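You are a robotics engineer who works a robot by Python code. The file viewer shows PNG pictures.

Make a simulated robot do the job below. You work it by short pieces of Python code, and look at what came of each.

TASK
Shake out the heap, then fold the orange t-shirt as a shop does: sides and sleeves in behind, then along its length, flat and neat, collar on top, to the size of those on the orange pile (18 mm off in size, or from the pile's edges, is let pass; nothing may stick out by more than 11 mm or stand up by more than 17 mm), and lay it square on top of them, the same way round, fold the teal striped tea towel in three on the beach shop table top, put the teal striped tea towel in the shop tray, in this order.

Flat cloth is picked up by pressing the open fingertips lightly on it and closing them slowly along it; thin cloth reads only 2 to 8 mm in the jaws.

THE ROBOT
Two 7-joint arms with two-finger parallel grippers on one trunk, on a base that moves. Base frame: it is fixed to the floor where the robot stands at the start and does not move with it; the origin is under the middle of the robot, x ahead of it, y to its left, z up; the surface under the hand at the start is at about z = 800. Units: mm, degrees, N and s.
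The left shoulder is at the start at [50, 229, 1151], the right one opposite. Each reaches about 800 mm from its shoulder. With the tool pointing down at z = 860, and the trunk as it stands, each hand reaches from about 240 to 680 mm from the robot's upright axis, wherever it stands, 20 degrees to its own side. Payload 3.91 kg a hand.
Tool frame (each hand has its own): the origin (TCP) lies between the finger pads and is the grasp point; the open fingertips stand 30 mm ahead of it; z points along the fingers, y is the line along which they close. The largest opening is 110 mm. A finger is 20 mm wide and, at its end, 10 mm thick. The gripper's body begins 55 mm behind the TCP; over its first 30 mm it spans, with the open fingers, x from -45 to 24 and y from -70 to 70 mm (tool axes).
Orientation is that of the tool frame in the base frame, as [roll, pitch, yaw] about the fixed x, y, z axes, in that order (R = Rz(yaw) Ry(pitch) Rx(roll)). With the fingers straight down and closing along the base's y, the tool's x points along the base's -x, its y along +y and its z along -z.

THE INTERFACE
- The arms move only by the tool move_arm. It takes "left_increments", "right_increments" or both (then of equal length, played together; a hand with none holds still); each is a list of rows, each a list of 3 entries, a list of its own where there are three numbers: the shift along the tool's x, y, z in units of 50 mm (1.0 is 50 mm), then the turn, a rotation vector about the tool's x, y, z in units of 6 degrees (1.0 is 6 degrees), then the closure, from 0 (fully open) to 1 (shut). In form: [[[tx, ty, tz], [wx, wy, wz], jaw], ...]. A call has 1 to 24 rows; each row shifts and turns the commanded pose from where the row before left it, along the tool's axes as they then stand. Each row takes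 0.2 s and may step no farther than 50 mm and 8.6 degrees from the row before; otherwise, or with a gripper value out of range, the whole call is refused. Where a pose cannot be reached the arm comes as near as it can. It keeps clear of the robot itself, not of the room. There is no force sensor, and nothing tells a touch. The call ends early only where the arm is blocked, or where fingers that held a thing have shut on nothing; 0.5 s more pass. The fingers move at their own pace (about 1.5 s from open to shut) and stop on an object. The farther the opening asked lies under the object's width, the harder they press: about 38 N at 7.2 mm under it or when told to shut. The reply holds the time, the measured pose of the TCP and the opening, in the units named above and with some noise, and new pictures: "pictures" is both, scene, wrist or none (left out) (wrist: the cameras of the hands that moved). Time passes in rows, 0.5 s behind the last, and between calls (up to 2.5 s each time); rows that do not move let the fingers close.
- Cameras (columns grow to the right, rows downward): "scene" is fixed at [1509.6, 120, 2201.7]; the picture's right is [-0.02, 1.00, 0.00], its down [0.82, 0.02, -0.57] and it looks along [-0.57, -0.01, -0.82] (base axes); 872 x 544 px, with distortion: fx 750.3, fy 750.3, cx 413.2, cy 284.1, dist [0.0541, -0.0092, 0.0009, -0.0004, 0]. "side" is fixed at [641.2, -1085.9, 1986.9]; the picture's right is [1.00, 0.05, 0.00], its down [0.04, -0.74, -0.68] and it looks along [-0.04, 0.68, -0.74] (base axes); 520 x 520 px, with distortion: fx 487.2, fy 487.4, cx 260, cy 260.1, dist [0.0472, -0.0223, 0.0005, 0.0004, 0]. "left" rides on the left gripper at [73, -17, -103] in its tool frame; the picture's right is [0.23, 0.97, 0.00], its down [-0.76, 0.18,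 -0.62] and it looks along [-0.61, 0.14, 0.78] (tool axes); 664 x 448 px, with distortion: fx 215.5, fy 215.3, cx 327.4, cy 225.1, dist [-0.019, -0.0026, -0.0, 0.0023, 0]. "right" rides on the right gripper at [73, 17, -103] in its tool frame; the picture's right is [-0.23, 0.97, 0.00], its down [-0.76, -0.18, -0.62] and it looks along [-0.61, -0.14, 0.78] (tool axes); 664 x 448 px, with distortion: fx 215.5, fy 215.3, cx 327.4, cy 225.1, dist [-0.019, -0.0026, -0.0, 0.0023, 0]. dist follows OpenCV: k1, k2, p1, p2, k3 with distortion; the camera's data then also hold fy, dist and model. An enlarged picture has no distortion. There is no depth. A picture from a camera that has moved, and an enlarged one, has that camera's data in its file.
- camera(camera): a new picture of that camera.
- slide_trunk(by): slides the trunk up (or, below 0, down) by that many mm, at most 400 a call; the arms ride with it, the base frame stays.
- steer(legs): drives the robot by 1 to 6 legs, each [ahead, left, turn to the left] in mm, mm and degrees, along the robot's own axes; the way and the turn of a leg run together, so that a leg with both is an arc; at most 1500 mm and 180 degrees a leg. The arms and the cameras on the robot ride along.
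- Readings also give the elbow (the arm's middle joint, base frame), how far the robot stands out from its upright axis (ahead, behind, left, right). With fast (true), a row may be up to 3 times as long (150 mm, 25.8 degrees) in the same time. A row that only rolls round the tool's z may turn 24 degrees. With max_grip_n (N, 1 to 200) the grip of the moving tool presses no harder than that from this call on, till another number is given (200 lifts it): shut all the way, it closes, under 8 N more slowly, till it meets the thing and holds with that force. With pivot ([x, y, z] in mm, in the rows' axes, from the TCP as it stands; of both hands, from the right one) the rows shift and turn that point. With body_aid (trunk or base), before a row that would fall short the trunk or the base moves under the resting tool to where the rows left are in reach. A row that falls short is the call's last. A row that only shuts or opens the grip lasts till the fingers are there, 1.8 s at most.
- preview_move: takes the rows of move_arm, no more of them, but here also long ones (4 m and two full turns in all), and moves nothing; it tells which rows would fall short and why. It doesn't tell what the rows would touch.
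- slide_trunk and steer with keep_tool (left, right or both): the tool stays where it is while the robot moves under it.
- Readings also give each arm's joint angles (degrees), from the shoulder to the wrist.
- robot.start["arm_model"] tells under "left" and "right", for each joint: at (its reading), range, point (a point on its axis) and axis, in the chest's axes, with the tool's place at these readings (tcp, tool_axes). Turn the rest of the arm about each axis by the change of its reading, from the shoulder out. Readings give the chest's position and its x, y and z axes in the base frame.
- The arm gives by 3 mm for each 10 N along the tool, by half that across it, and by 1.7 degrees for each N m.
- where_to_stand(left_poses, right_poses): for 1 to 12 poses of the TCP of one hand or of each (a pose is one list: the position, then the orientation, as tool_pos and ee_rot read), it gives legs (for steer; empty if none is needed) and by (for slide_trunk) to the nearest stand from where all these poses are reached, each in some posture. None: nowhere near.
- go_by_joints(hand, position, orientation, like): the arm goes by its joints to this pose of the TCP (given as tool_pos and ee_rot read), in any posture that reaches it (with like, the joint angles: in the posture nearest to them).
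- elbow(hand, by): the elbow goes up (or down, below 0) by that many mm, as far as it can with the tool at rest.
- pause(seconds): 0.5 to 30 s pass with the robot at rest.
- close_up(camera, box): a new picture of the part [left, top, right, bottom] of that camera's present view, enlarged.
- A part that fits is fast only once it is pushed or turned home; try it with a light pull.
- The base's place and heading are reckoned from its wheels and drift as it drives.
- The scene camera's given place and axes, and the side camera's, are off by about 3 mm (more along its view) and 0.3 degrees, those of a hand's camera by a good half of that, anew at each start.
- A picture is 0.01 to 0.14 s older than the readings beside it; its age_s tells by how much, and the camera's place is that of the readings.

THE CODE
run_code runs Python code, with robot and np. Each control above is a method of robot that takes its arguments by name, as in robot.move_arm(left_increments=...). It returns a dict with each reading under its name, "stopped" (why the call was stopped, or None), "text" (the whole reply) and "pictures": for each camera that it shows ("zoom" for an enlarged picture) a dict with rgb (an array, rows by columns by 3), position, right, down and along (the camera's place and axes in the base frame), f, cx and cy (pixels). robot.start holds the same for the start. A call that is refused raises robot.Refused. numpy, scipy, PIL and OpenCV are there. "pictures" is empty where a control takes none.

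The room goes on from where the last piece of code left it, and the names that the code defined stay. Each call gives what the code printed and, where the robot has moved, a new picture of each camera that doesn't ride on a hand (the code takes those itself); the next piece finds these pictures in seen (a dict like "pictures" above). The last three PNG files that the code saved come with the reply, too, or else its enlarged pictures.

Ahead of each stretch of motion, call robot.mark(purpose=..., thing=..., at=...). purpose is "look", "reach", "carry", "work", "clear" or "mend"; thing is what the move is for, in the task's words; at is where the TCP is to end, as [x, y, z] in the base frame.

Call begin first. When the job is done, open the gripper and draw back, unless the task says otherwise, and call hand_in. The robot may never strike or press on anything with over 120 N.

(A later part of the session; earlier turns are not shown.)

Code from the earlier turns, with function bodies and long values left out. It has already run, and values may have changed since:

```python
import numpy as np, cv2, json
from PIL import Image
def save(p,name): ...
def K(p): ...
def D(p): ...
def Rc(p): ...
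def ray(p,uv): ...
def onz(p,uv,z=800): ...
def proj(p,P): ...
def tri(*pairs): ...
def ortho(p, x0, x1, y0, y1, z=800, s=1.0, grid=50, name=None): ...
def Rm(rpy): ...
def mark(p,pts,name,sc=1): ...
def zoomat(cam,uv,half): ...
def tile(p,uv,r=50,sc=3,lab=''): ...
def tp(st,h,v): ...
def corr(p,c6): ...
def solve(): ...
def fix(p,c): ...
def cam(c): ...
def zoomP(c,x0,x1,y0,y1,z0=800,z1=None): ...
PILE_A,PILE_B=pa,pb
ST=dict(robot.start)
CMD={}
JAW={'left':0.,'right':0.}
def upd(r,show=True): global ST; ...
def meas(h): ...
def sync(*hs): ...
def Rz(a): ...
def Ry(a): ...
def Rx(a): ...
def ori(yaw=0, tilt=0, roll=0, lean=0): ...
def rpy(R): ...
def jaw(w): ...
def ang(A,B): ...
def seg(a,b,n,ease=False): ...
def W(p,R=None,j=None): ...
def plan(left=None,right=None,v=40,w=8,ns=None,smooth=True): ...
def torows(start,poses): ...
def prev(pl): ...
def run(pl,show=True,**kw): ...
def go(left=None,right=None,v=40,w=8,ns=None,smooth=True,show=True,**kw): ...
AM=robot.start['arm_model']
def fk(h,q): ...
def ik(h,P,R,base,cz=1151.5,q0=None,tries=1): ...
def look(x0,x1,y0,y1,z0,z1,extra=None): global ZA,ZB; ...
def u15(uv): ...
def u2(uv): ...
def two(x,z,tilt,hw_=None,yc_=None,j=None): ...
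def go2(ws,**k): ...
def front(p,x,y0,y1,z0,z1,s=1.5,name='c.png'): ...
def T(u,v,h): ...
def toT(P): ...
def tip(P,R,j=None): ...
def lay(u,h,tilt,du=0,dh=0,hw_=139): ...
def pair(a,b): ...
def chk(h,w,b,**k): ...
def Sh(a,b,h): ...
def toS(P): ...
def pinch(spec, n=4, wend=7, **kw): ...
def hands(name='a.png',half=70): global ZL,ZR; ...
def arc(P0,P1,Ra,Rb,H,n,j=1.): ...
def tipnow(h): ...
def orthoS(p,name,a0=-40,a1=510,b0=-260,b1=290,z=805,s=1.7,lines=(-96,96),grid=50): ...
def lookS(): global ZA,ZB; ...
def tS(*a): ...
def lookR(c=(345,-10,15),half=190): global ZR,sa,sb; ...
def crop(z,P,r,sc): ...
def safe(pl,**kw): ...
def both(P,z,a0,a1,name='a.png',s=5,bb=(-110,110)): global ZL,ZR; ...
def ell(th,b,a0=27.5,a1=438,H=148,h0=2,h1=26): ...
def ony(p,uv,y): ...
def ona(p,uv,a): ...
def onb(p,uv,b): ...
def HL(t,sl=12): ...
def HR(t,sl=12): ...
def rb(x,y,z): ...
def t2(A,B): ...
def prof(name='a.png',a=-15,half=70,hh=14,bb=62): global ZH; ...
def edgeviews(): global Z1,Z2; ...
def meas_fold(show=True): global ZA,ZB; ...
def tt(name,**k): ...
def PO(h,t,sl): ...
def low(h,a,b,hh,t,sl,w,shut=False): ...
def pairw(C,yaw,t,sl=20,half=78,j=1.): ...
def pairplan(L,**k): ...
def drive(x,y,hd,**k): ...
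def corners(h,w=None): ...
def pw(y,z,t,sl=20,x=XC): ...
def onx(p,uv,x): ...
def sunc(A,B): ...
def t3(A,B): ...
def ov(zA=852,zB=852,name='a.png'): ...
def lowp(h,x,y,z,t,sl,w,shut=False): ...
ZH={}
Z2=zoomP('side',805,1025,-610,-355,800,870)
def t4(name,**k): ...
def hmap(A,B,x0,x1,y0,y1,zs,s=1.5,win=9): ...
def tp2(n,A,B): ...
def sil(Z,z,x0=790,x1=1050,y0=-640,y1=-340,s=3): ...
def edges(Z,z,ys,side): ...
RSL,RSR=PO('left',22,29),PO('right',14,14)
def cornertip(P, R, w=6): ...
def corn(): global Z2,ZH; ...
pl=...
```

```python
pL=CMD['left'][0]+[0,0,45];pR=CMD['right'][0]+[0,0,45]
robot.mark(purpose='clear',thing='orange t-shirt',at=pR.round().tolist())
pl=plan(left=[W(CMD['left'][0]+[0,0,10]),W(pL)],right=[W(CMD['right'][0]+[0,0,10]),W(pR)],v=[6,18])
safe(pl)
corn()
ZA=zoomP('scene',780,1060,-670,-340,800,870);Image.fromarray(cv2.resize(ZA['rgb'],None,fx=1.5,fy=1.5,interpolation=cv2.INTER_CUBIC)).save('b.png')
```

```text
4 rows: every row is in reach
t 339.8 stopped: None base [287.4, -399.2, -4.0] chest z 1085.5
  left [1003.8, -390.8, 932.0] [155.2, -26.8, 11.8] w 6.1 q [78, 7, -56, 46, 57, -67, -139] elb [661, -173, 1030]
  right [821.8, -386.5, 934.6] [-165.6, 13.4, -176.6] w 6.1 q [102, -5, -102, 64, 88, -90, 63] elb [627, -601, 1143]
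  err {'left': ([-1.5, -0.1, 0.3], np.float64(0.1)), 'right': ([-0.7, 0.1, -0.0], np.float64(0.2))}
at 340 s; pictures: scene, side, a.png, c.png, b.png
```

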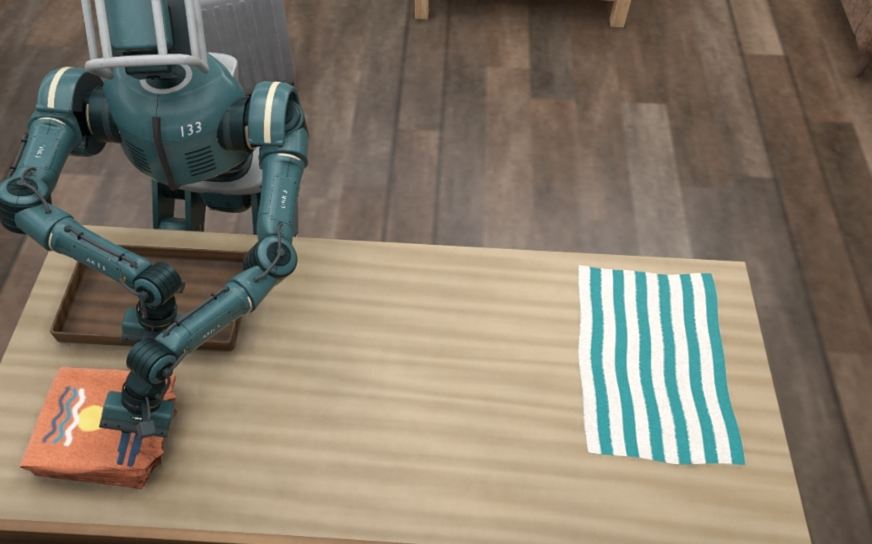

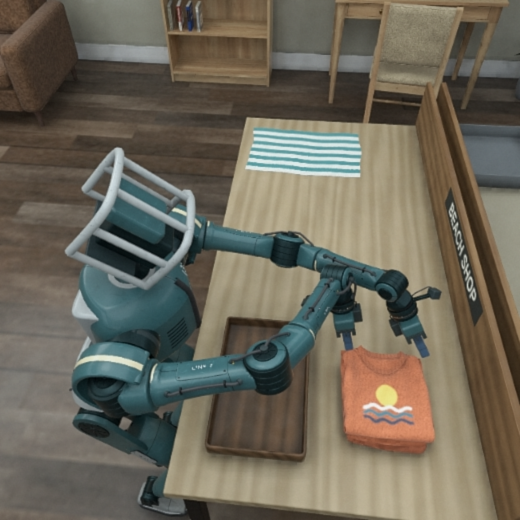

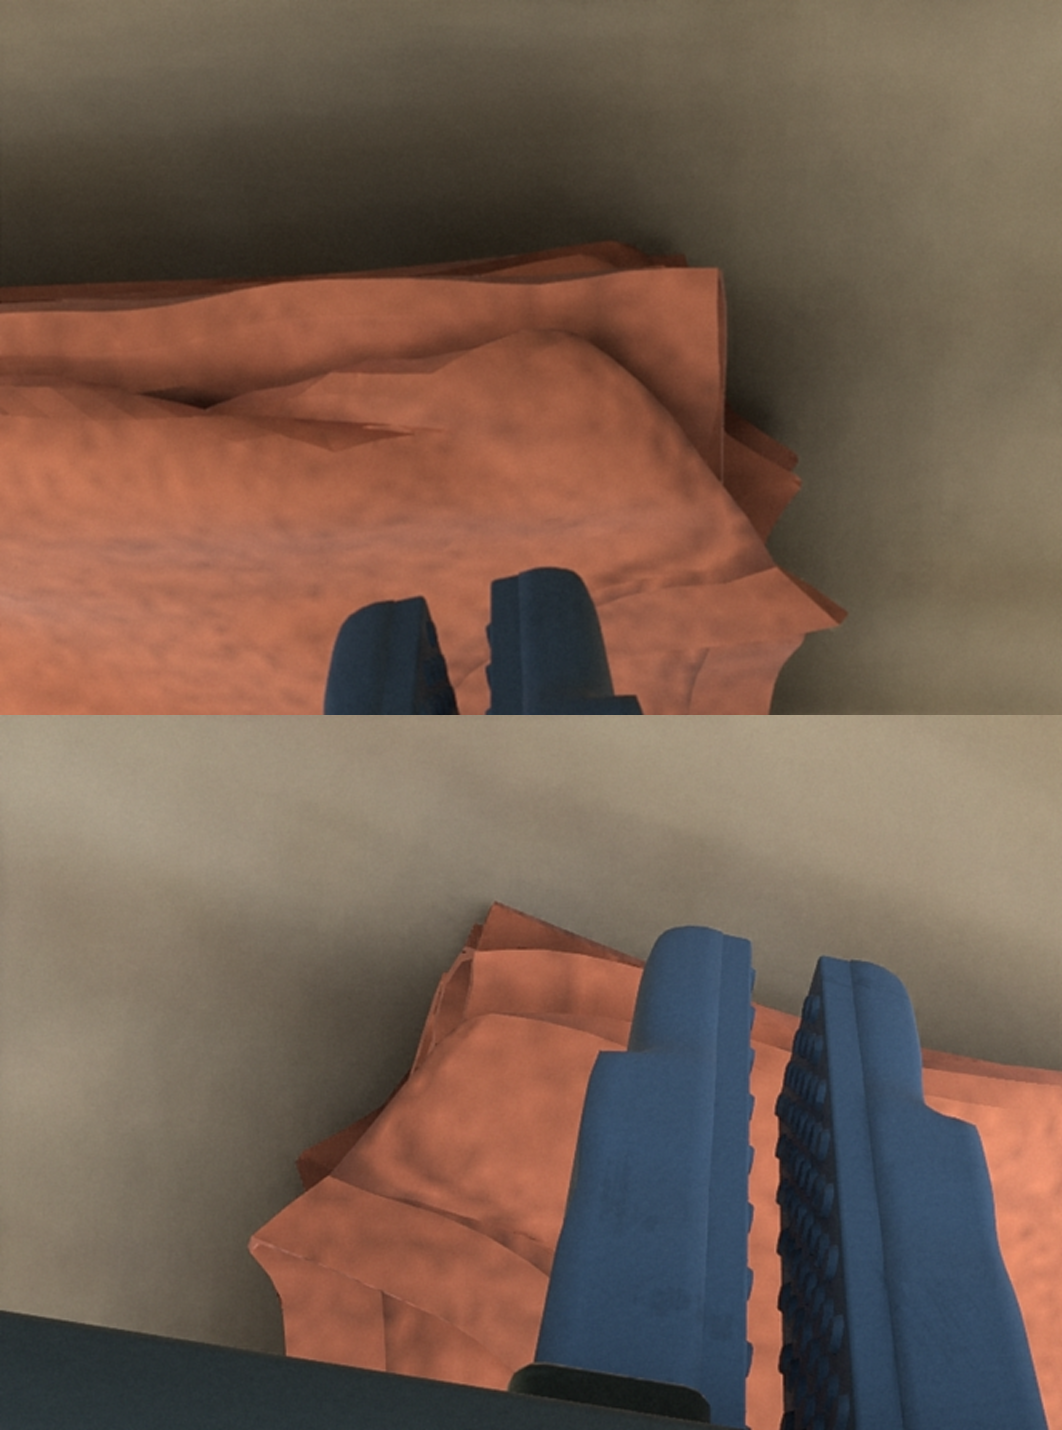

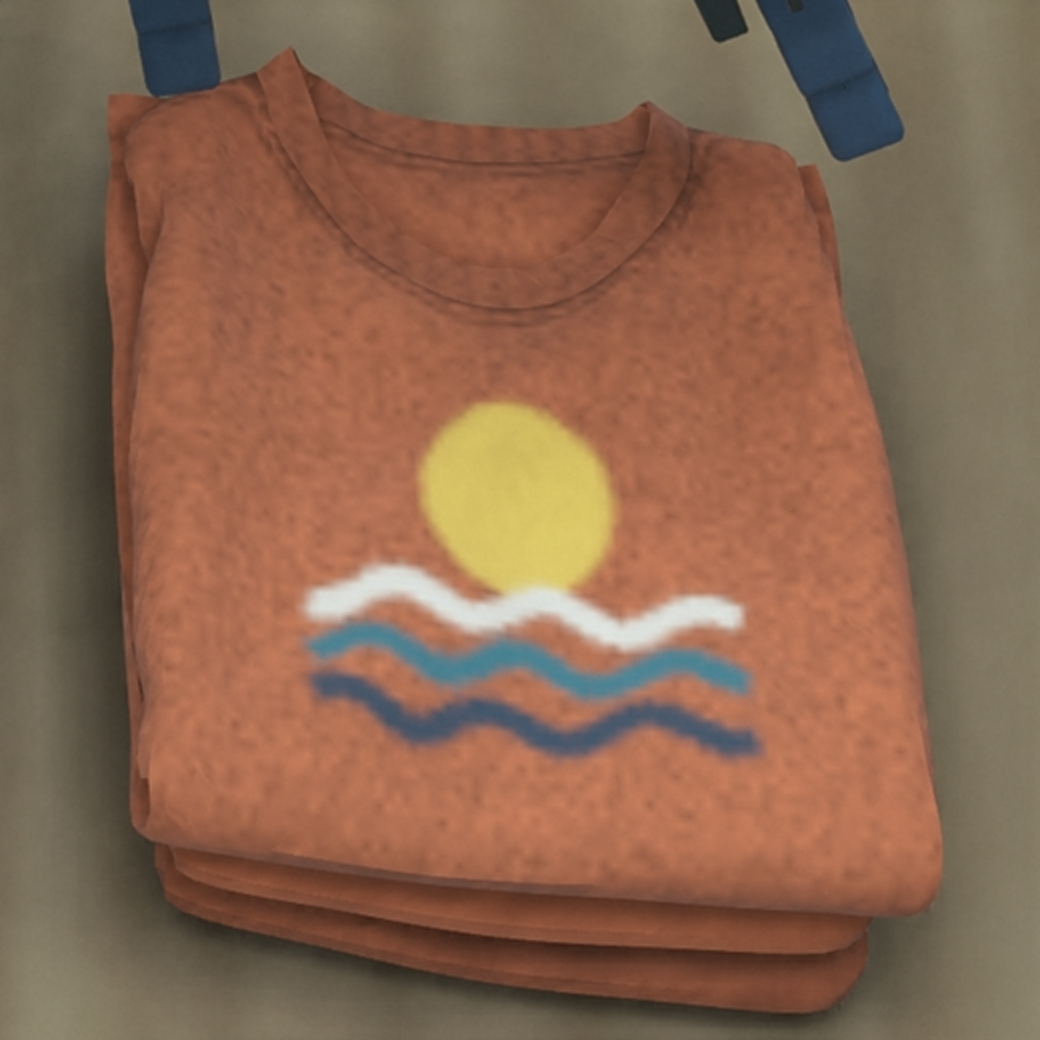

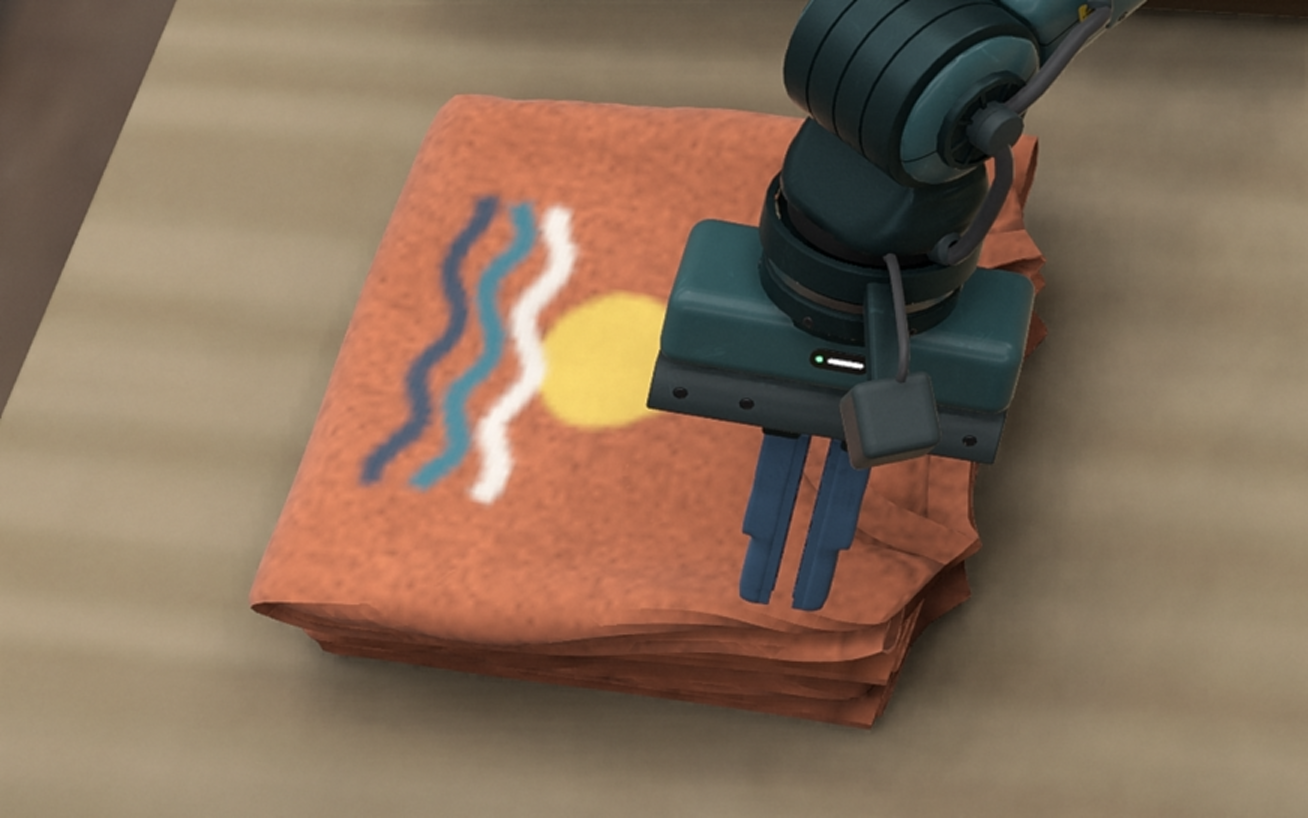

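```python
ZB=Z2
print('near hem',tri((ZH['right'],(np.array([718,268])+.5)/1.6-.5),(Z2,u2([108,95]))))
print('near collar tip',tri((ZH['right'],(np.array([848,614])+.5)/1.6-.5),(Z2,u2([290,47]))))
print('near collar/shoulder',tri((ZH['right'],(np.array([778,567])+.5)/1.6-.5),(Z2,u2([256,72]))))
print('far hem',tri((ZH['left'],(np.array([472,950-715])+.5)/1.6-.5),(Z2,u2([816,166]))))
print('far collar tip',tri((ZH['left'],(np.array([250,1243-715])+.5)/1.6-.5),(Z2,u2([645,101]))))
print('far collar/shoulder',tri((ZH['left'],(np.array([330,1176-715])+.5)/1.6-.5),(Z2,u2([690,128]))))
print('far fold corner',tri((ZA,u15([252,604])),(Z2,u2([938,890]))))
pr=cam('right');pl_=cam('left')
Image.fromarray(cv2.resize(np.vstack([pr['rgb'],pl_['rgb']]),None,fx=1.7,fy=1.7,interpolation=cv2.INTER_CUBIC)).save('a.png')
Image.fromarray(cv2.resize(PILE_A['rgb'],None,fx=1.5,fy=1.5,interpolation=cv2.INTER_CUBIC)).save('b.png')
Image.fromarray(cv2.resize(PILE_B['rgb'],None,fx=2,fy=2,interpolation=cv2.INTER_CUBIC)).save('c.png')
```

```text
near hem (array([ 813.8, -370.4,  859.9]), [0.1, 0.1])
near collar tip (array([ 867.1, -355.2,  864.9]), [1.2, 1.2])
near collar/shoulder (array([ 856.4, -364.8,  866. ]), [0.9, 0.9])
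far hem (array([1020.7, -380.1,  854.8]), [0.1, 0.1])
far collar tip (array([ 975.1, -357.5,  850.2]), [0.0, 0.0])
far collar/shoulder (array([ 986.4, -366.7,  851.4]), [0.4, 0.4])
far fold corner (array([1013.6, -601.1,  864.9]), [0.1, 0.1])
at 340 s; pictures: a.png, b.png, c.png
```

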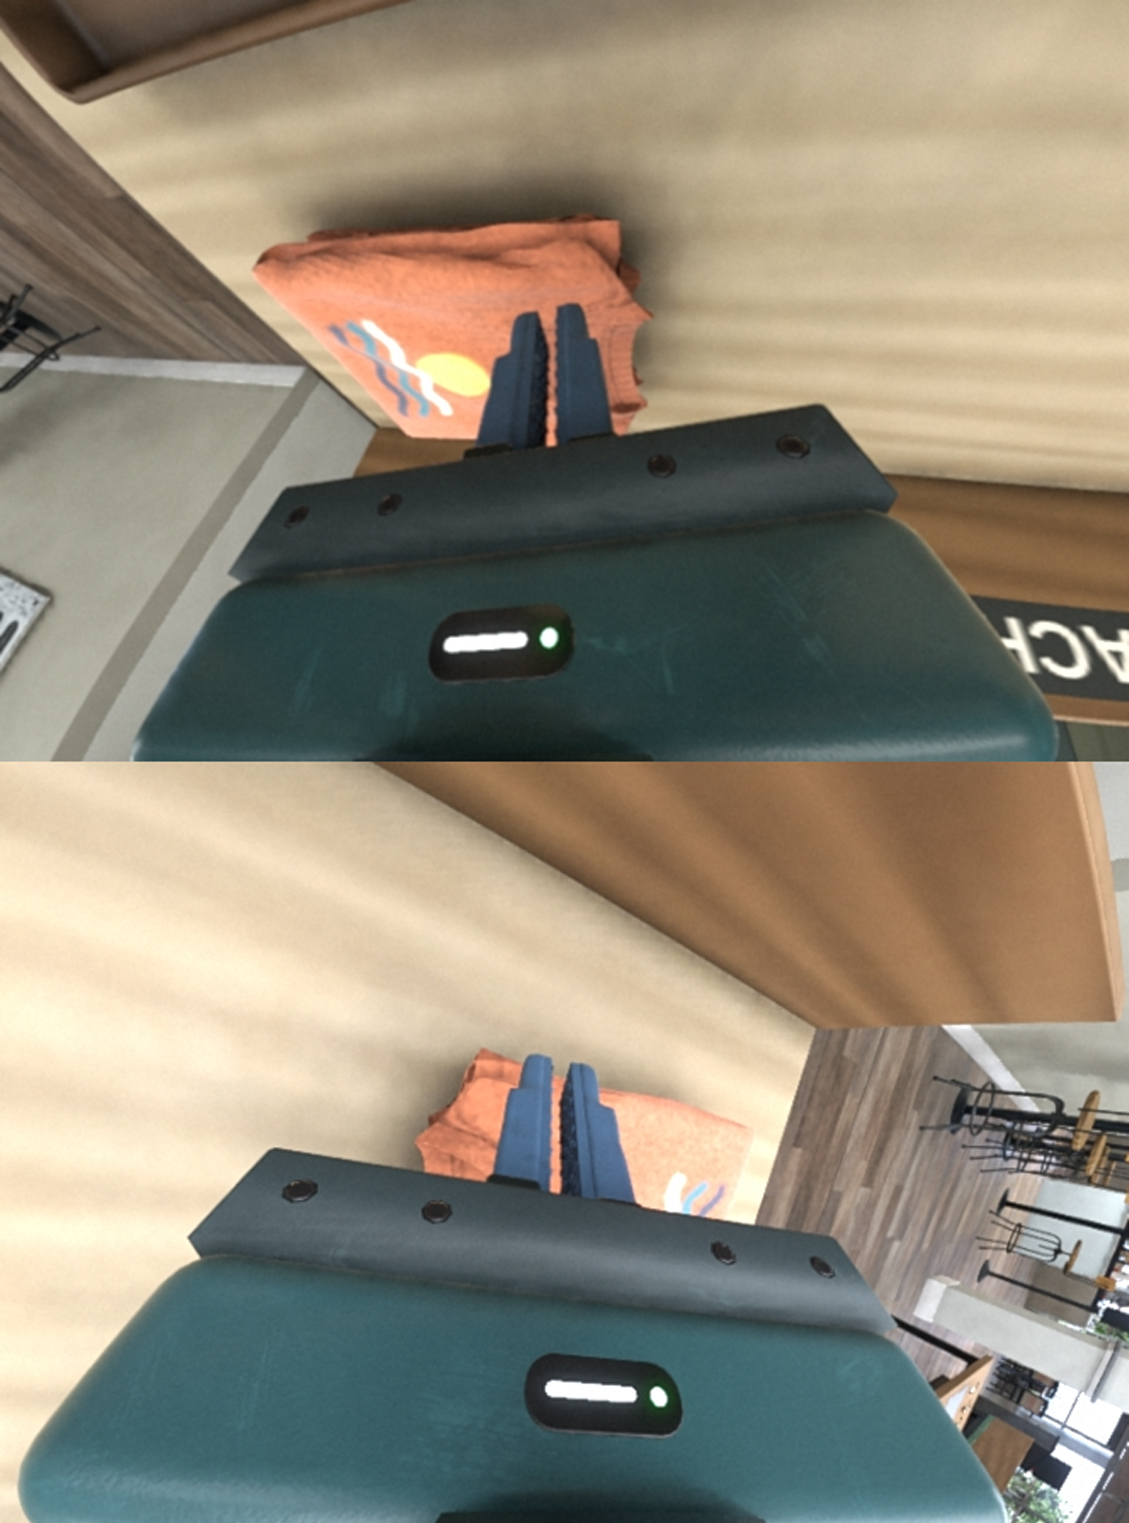

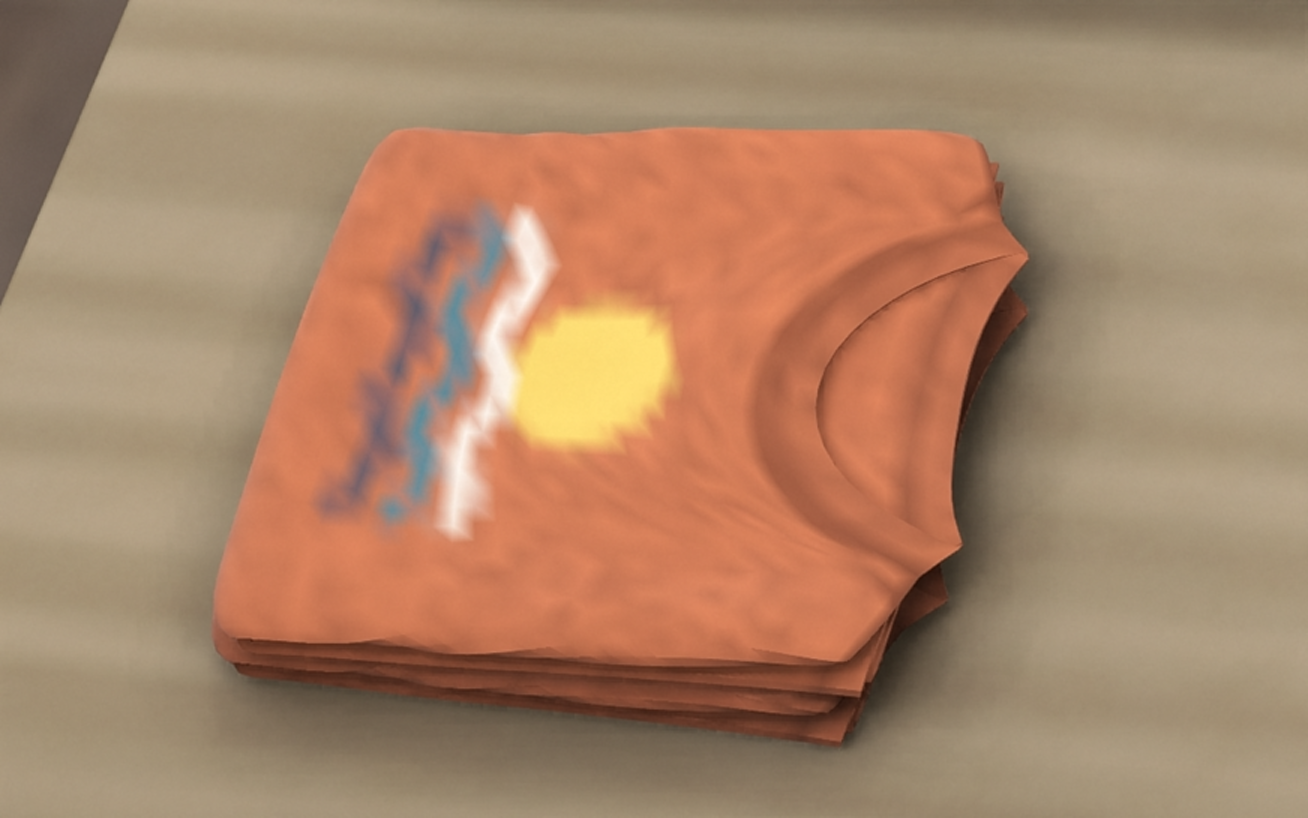

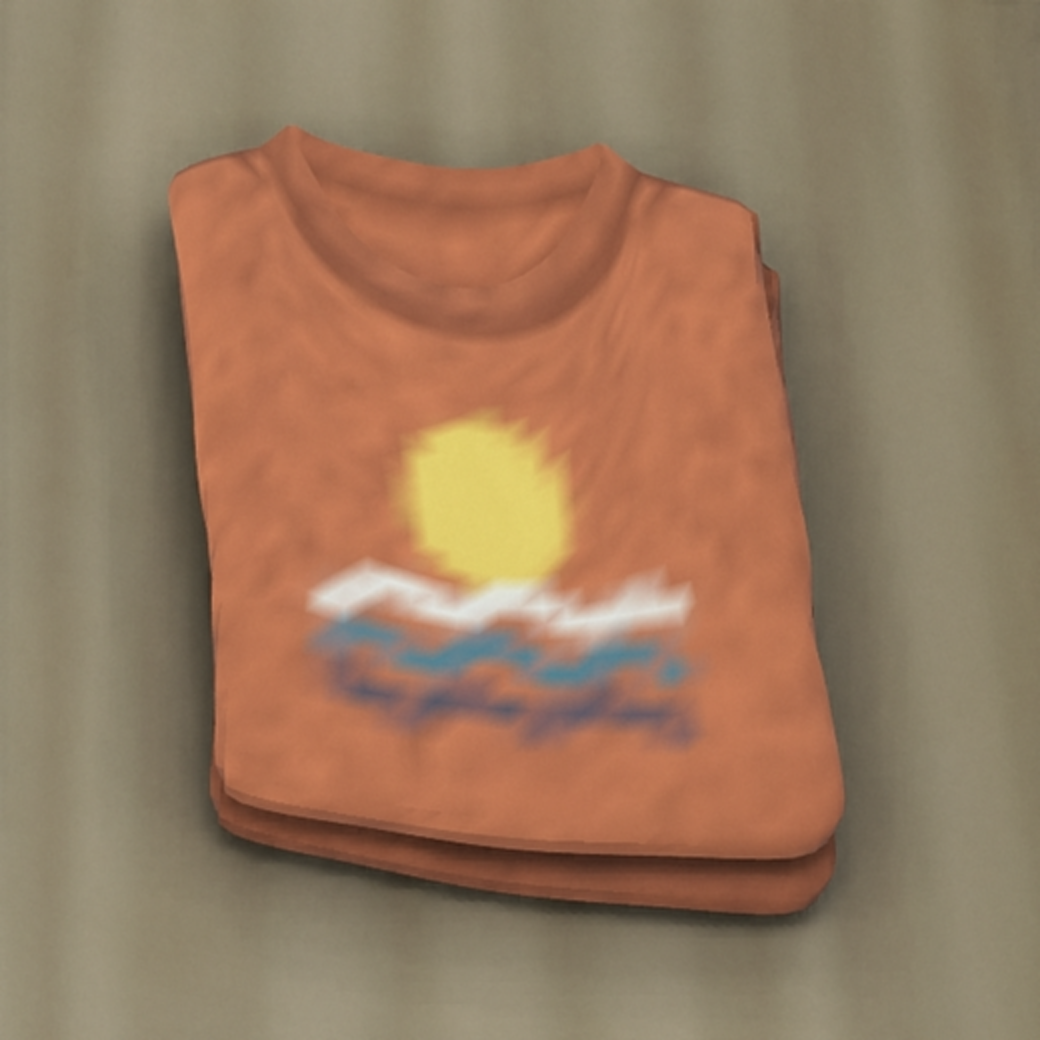

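```python
zs=np.arange(825,885,1.0)
H,Sc=hmap(ZA,Z2,805,1030,-610,-350,zs)
np.set_printoptions(linewidth=200)
print('y',list(range(-595,-355,20)))
for x in range(820,1021,15):
    print(x,' '.join(('%4d'%H[int((x-805)*1.5),int((y+610)*1.5)] if Sc[int((x-805)*1.5),int((y+610)*1.5)]>.35 else '   .') for y in range(-595,-355,20)))
zs2=np.arange(810,865,1.0)
H2,Sc2=hmap(PILE_A,PILE_B,805,1030,-632,-372,zs2)
for x in range(820,1021,15):
    print(x,' '.join(('%4d'%H2[int((x-805)*1.5),int((y+610)*1.5)] if Sc2[int((x-805)*1.5),int((y+610)*1.5)]>.35 else '   .') for y in range(-595,-355,20)))
print(sunc(PILE_A,PILE_B))
zz=zoomP('scene',960,1040,-620,-350,800,875);Image.fromarray(cv2.resize(zz['rgb'],None,fx=1.8,fy=1.8,interpolation=cv2.INTER_CUBIC)).save('a.png')
p=cam('right');z=zoomat('right',proj(p,[815,-490,850])[0],130);Image.fromarray(cv2.resize(z['rgb'],None,fx=2,fy=2,interpolation=cv2.INTER_CUBIC)).save('b.png')
```

```text
y [-595, -575, -555, -535, -515, -495, -475, -455, -435, -415, -395, -375]
820    .  826  868  863  865    .  865    .    .  825    .    .
835  859  873  871  872  873  873  873    .  850    .    .  884
850  859  873  872  867  866  865  867    .    .    .    .    .
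865  859  871  872  869  866  863    .    .    .    .    .  838
880  858  868  871  870  869  866    .    .  844    .  834    .
895    .  865  846  869  867  866  850    .    .    .    .    .
910    .  865  865  867  866  874  880    .    .    .  848  876
925    .  867  865  864  864  882  877    .    .  854  847    .
940  825  870  869  864  864  865    .  861    .  859    .  876
955  844  873  871  867  865  866  866  866    .    .  837    .
970  871  874  873  868  865  864  864  864  856    .  844  858
985    .  873  872  870  867  864  863  861    .    .  858  856
1000  867  873  872  871  870  867  866  866  879  861  883  880
1015  870  871  863  861  858  871  869  867  868  861  859  872
820  836  837  836  838  838  840  863  861  839  839  836    .
835  836  842  840  841  841  841  842  841  841  841  839  835
850  836  842  842  841  842  842  841  841  840  838  837  835
865    .  841  839  840  838  838  839  838  838  836  835  833
880  835  839  837  837  837  837  837  838  837  835  830  814
895  837  838  837  836  836  835  837  838  837  833  830  830
910  837  836  835  835  835  839  837  838  837  832  828  828
925  837  836  835  834  834  834  836  839  836  833  827  824
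940  838  837  835  835  834  834  837  838  837  833  829  827
955  838  839  836  837  837  836  835  836  835  835  831  830
970  840  841  838  837  837  836  835  834  834  833  830  831
985  839  841  840  838  837  838  838  837  835  835  833  828
1000  834  841  840  839  839  840  840  838  838  839  837  832
1015  864  837  836  835  835  836  835  834  835  836  835  857
(array([ 915. , -519.9,  835.2]), [0.5, 0.5])
at 340 s; pictures: a.png, b.png
```

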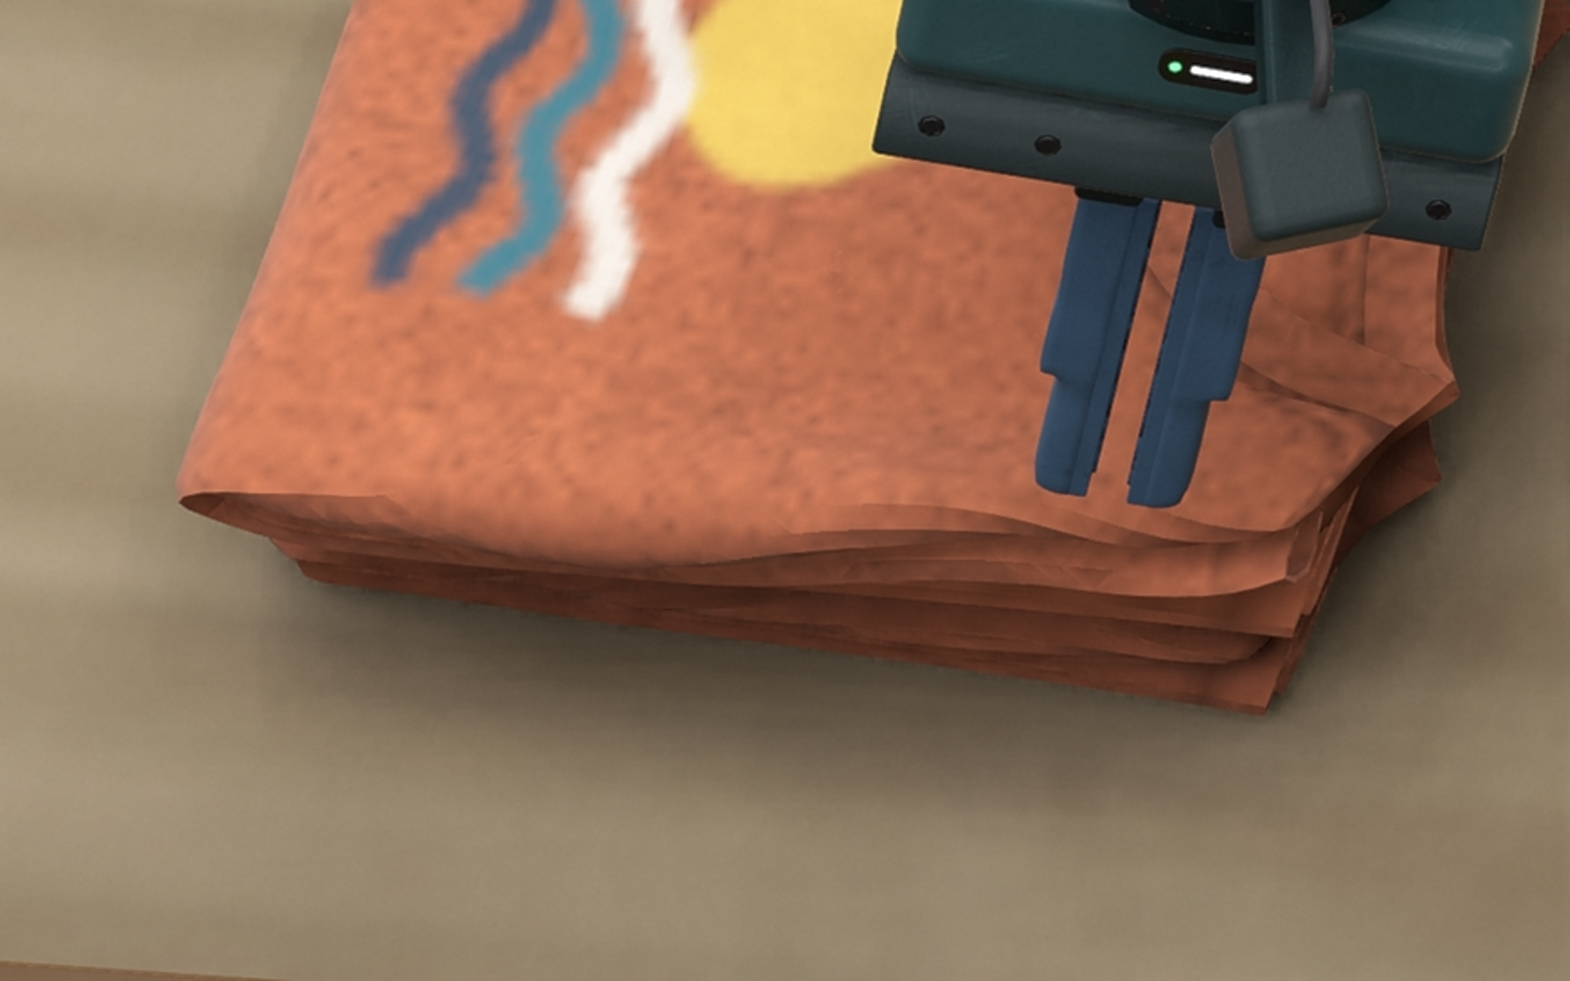

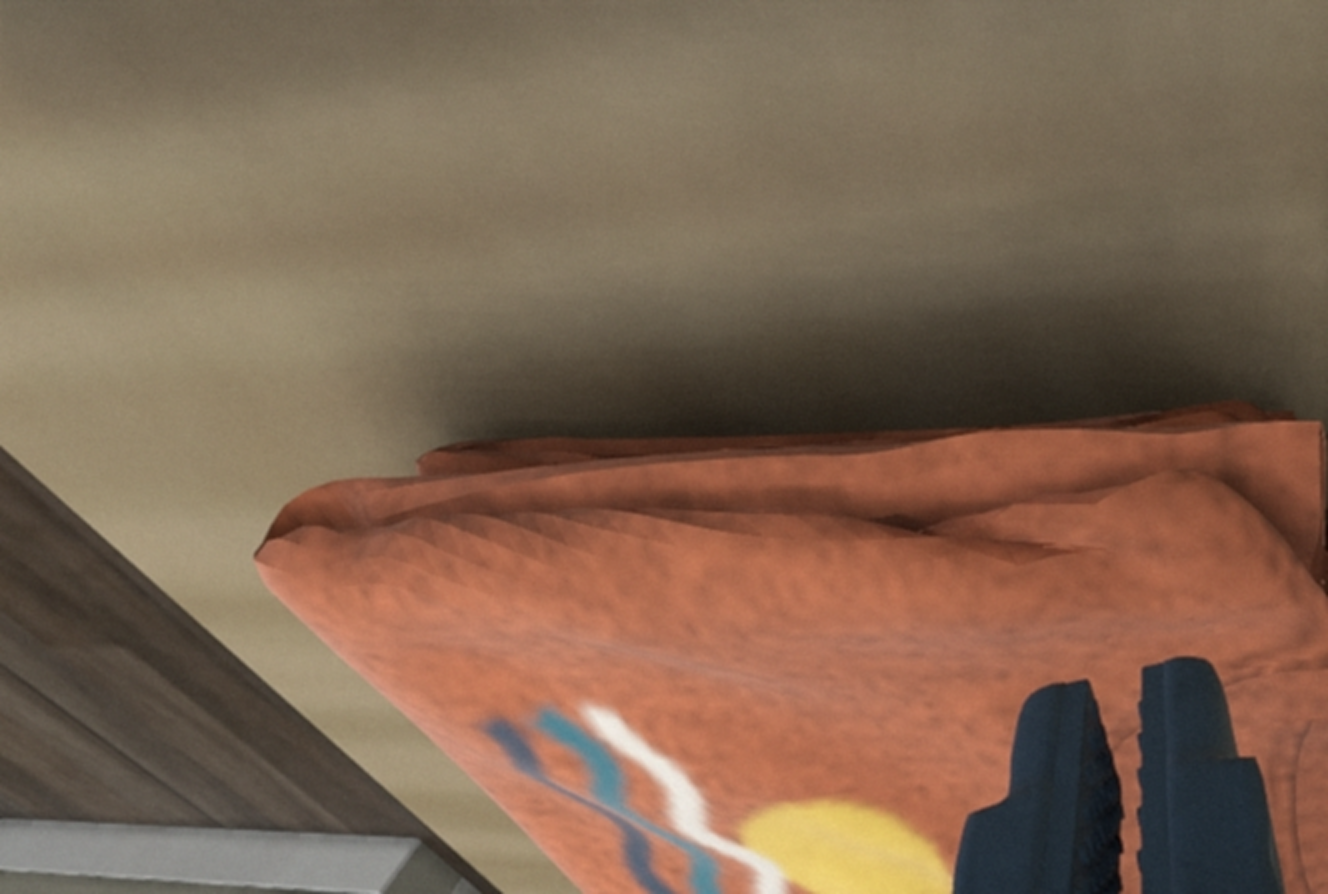

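```python
TA=zoomP('scene',440,990,420,880,800,800)
raw=ortho(TA,440,990,420,880,800,2.0,50,'a.png')
print(AM['left']['range'])
for base in[(322,540,0),(322,540,-2),(315,555,0),(325,530,2)]:
  for t,sl,dy in[(-3,12,0),(-3,12,12),(0,12,12),(-3,20,15)]:
    RL=ori(-3.7+dy,t,-90,-sl);RR=ori(-3.7-dy,t,90,sl)
    print(base,t,sl,dy,ik('left',tip([945,718,800],RL)[0],RL,base,1084,q0=[70,10,0,30,0,-60,-90])[:2],ik('right',tip([933,488,800],RR)[0],RR,base,1084,q0=[70,-10,0,30,0,-60,90])[:2])
print(ST['text'])
```

```text
[[-66.0, 170.0], [-23.0, 147.0], [-147.0, 147.0], [2.0, 144.0], [-164.0, 164.0], [-115.0, 115.0], [-172.0, 172.0]]
(322, 540, 0) -3 12 0 (0.0, [74, 15, -60, 37, 73, -93, -76]) (0.0, [79, 6, -78, 39, 86, -84, -55])
(322, 540, 0) -3 12 12 (0.0, [74, 19, -64, 43, 76, -90, -61]) (0.0, [75, 8, -70, 45, 77, -85, -40])
(322, 540, 0) 0 12 12 (0.0, [69, 20, -54, 50, 67, -91, -59]) (0.0, [76, 10, -74, 51, 78, -82, -37])
(322, 540, 0) -3 20 15 (0.0, [67, 21, -50, 47, 72, -90, -60]) (0.0, [72, 14, -67, 54, 79, -79, -36])
(322, 540, -2) -3 12 0 (0.0, [77, 22, -74, 42, 86, -88, -73]) (0.0, [80, 1, -80, 33, 89, -83, -58])
(322, 540, -2) -3 12 12 (0.0, [70, 21, -55, 48, 70, -93, -60]) (0.0, [77, 4, -74, 40, 81, -83, -42])
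(322, 540, -2) 0 12 12 (0.0, [74, 26, -68, 54, 80, -86, -56]) (0.0, [75, 6, -70, 46, 74, -83, -39])
(322, 540, -2) -3 20 15 (0.0, [65, 24, -46, 51, 70, -91, -59]) (0.0, [73, 10, -68, 50, 80, -79, -38])
(315, 555, 0) -3 12 0 (0.0, [76, 11, -61, 31, 73, -91, -77]) (0.0, [78, 6, -75, 36, 84, -85, -58])
(315, 555, 0) -3 12 12 (0.0, [73, 14, -58, 39, 71, -91, -62]) (0.0, [79, 9, -79, 43, 86, -81, -42])
(315, 555, 0) 0 12 12 (0.0, [73, 18, -61, 46, 72, -88, -59]) (0.0, [73, 10, -66, 49, 71, -85, -40])
(315, 555, 0) -3 20 15 (0.0, [69, 18, -50, 44, 71, -89, -61]) (0.0, [72, 15, -67, 52, 80, -79, -39])
(325, 530, 2) -3 12 0 (0.0, [75, 12, -59, 33, 71, -93, -79]) (0.0, [77, 9, -73, 45, 82, -85, -51])
(325, 530, 2) -3 12 12 (0.0, [73, 15, -57, 40, 70, -92, -64]) (0.0, [75, 11, -72, 50, 79, -84, -36])
(325, 530, 2) 0 12 12 (0.0, [75, 20, -70, 47, 80, -85, -60]) (0.0, [73, 12, -68, 55, 72, -85, -34])
(325, 530, 2) -3 20 15 (0.0, [69, 19, -51, 44, 72, -89, -63]) (0.0, [69, 16, -64, 58, 76, -81, -33])
time_s: 339.8
left_tool_pos: [1003.8, -390.8, 932.0]
left_ee_rot: [155.2, -26.8, 11.8]
left_width: 6.1
left_joint angles: [77.6, 6.9, -56.2, 45.5, 57.0, -67.0, -138.8]
left_elbow: [661.0, -173.0, 1030.0]
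right_tool_pos: [821.8, -386.5, 934.6]
right_ee_rot: [-165.6, 13.4, -176.6]
right_width: 6.1
right_joint angles: [101.5, -5.4, -102.0, 64.5, 87.6, -89.8, 63.2]
right_elbow: [626.9, -600.9, 1143.0]
left joints allow a turn about the tool's z of: [30.0, -150.0]
right joints allow a turn about the tool's z of: [60.0, -180.0]
trunk travel left (down, up): [-304.0, 199.0]
robot x, y, heading: [287.4, -399.2, -4.0]
stands out: [740.0, 300.0, 320.0, 300.0]
chest position: [289.1, -396.6, 1085.5]
chest axes: [[0.9975, -0.0707, 0.0], [0.0707, 0.9975, 0.0], [0.0, 0.0, 1.0]]
at 340 s; pictures: a.png
```

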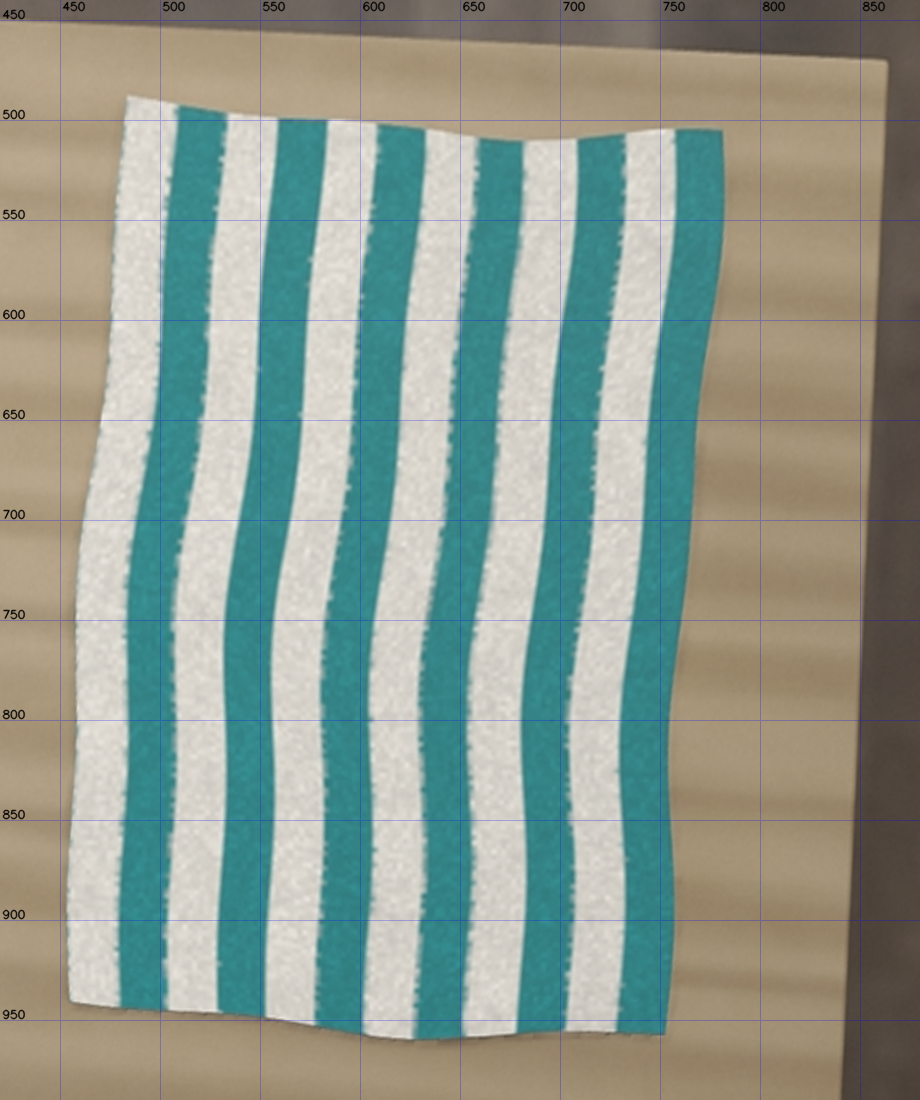

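```python
tl0=tipnow('left');tr0=tipnow('right');C0=(tl0+tr0)/2;C1=np.array([868,-392,935.])
pl={'left':[],'right':[]};N=15
for i in range(1,N+1):
    u=i/N;s=u*u*(3-2*u)*.5+u*.5
    yaw=-90+86*s;C=C0+(C1-C0)*np.array([s,s,min(1,2.5*u)]);half=np.linalg.norm((tl0-tr0)[:2])/2*(1-s)+112*s
    v=Rz(yaw)@np.array([0,1.,0]);j=JAW['left']+(jaw(36)-JAW['left'])*s
    pl['left'].append(tip(C+half*v,ori(yaw,22*(1-s),-90,29*(1-s)),j))
    pl['right'].append(tip(C-half*v,ori(yaw,14*(1-s),90,14*(1-s)+5*s),j))
robot.mark(purpose='clear',thing='orange t-shirt',at=pl['right'][-1][0].round().tolist())
r=safe(pl);print(r['text'])
```

```text
15 rows: every row is in reach
t 343.5 stopped: None base [287.4, -399.2, -4.0] chest z 1083.4
  left [874.1, -281.1, 965.1] [179.8, -0.2, 85.9] w 36.0 q [83, 21, -61, 66, 72, -111, -50] elb [656, -99, 1055]
  right [858.5, -505.7, 964.8] [179.8, 4.9, -94.0] w 36.0 q [99, 14, -92, 59, 101, -91, -44] elb [621, -705, 1129]
  err {'left': ([-1.7, -0.8, 0.1], np.float64(0.3)), 'right': ([-1.5, 0.6, -0.1], np.float64(0.2))}
time_s: 343.5
left_tool_pos: [874.1, -281.1, 965.1]
left_ee_rot: [179.8, -0.2, 85.9]
left_width: 36.0
left_joint angles: [82.6, 20.7, -60.9, 65.6, 71.5, -110.6, -50.4]
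left_elbow: [655.9, -99.0, 1055.1]
right_tool_pos: [858.5, -505.7, 964.8]
right_ee_rot: [179.8, 4.9, -94.0]
right_width: 36.0
right_joint angles: [98.6, 13.9, -91.8, 59.2, 100.6, -91.1, -44.4]
right_elbow: [621.1, -705.1, 1129.0]
left joints allow a turn about the tool's z of: [120.0, -220.0]
right joints allow a turn about the tool's z of: [220.0, -120.0]
trunk travel left (down, up): [-304.0, 199.0]
robot x, y, heading: [287.4, -399.2, -4.0]
stands out: [630.0, 300.0, 400.0, 350.0]
chest position: [289.1, -396.5, 1083.4]
chest axes: [[0.9975, -0.0707, 0.0], [0.0707, 0.9975, 0.0001], [0.0, -0.0001, 1.0]]
at 343 s; pictures: scene, side
```

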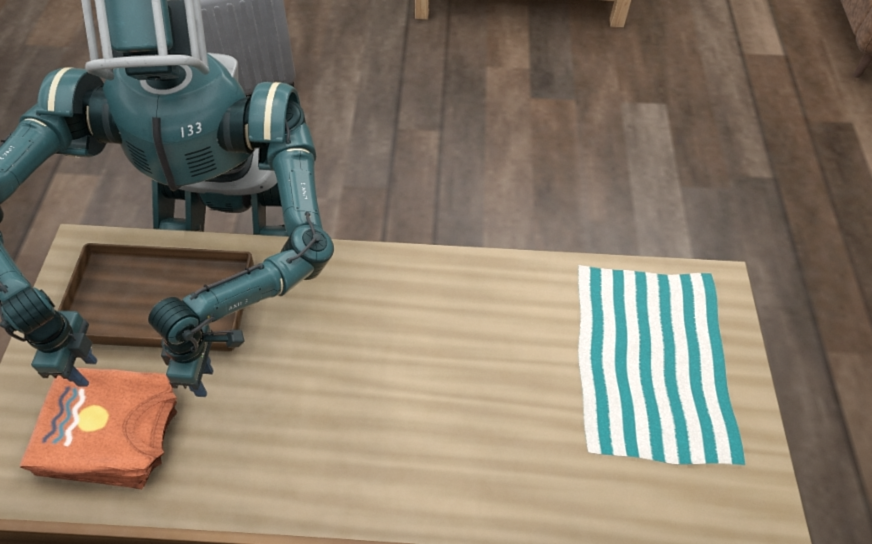

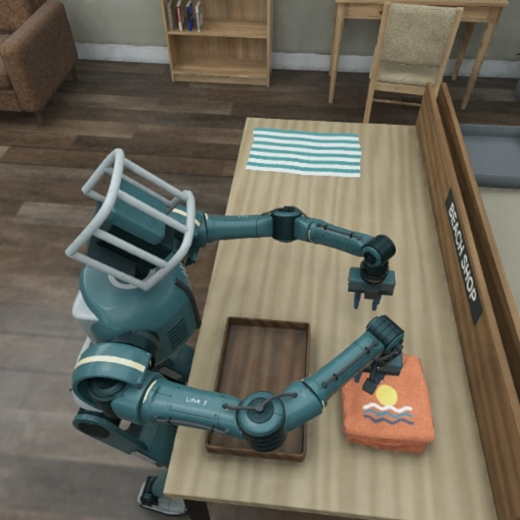

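```python
robot.mark(purpose='reach',thing='teal striped tea towel',at=[930,604,832])
r=drive(290,450,-2.5);print(r['text'][:200])
look(780,1060,-670,-340,800,870)
FA,FB=ZA,ZB
```

```text
t 351.1 stopped: None base [295.5, 439.1, -3.6] chest z 1083.5
  left [879.6, 558.4, 965.1] [179.8, -0.1, 86.3] w 36.0 q [83, 21, -61, 66, 71, -111, -50] elb [660, 737, 1055]
  right [865.7, 332.8, 964.9] [179.9, 4.8, -93.6] w 36.0 q [99, 14, -92, 59, 100, -91, -44] elb [629, 131, 1129]
time_s: 351.1
left_tool_pos: [879.6, 558.4, 965.1]
left_ee_rot: [179.8, -0.1, 86.3]
left_width: 36.0
left_joint angles: [82.6, 20.7, -60.9, 65.5, 71.4, -110.6, -50.5]
left_elbow: [660.1, 737.0, 1055.1
at 351 s; pictures: scene, side, a.png, b.png
```

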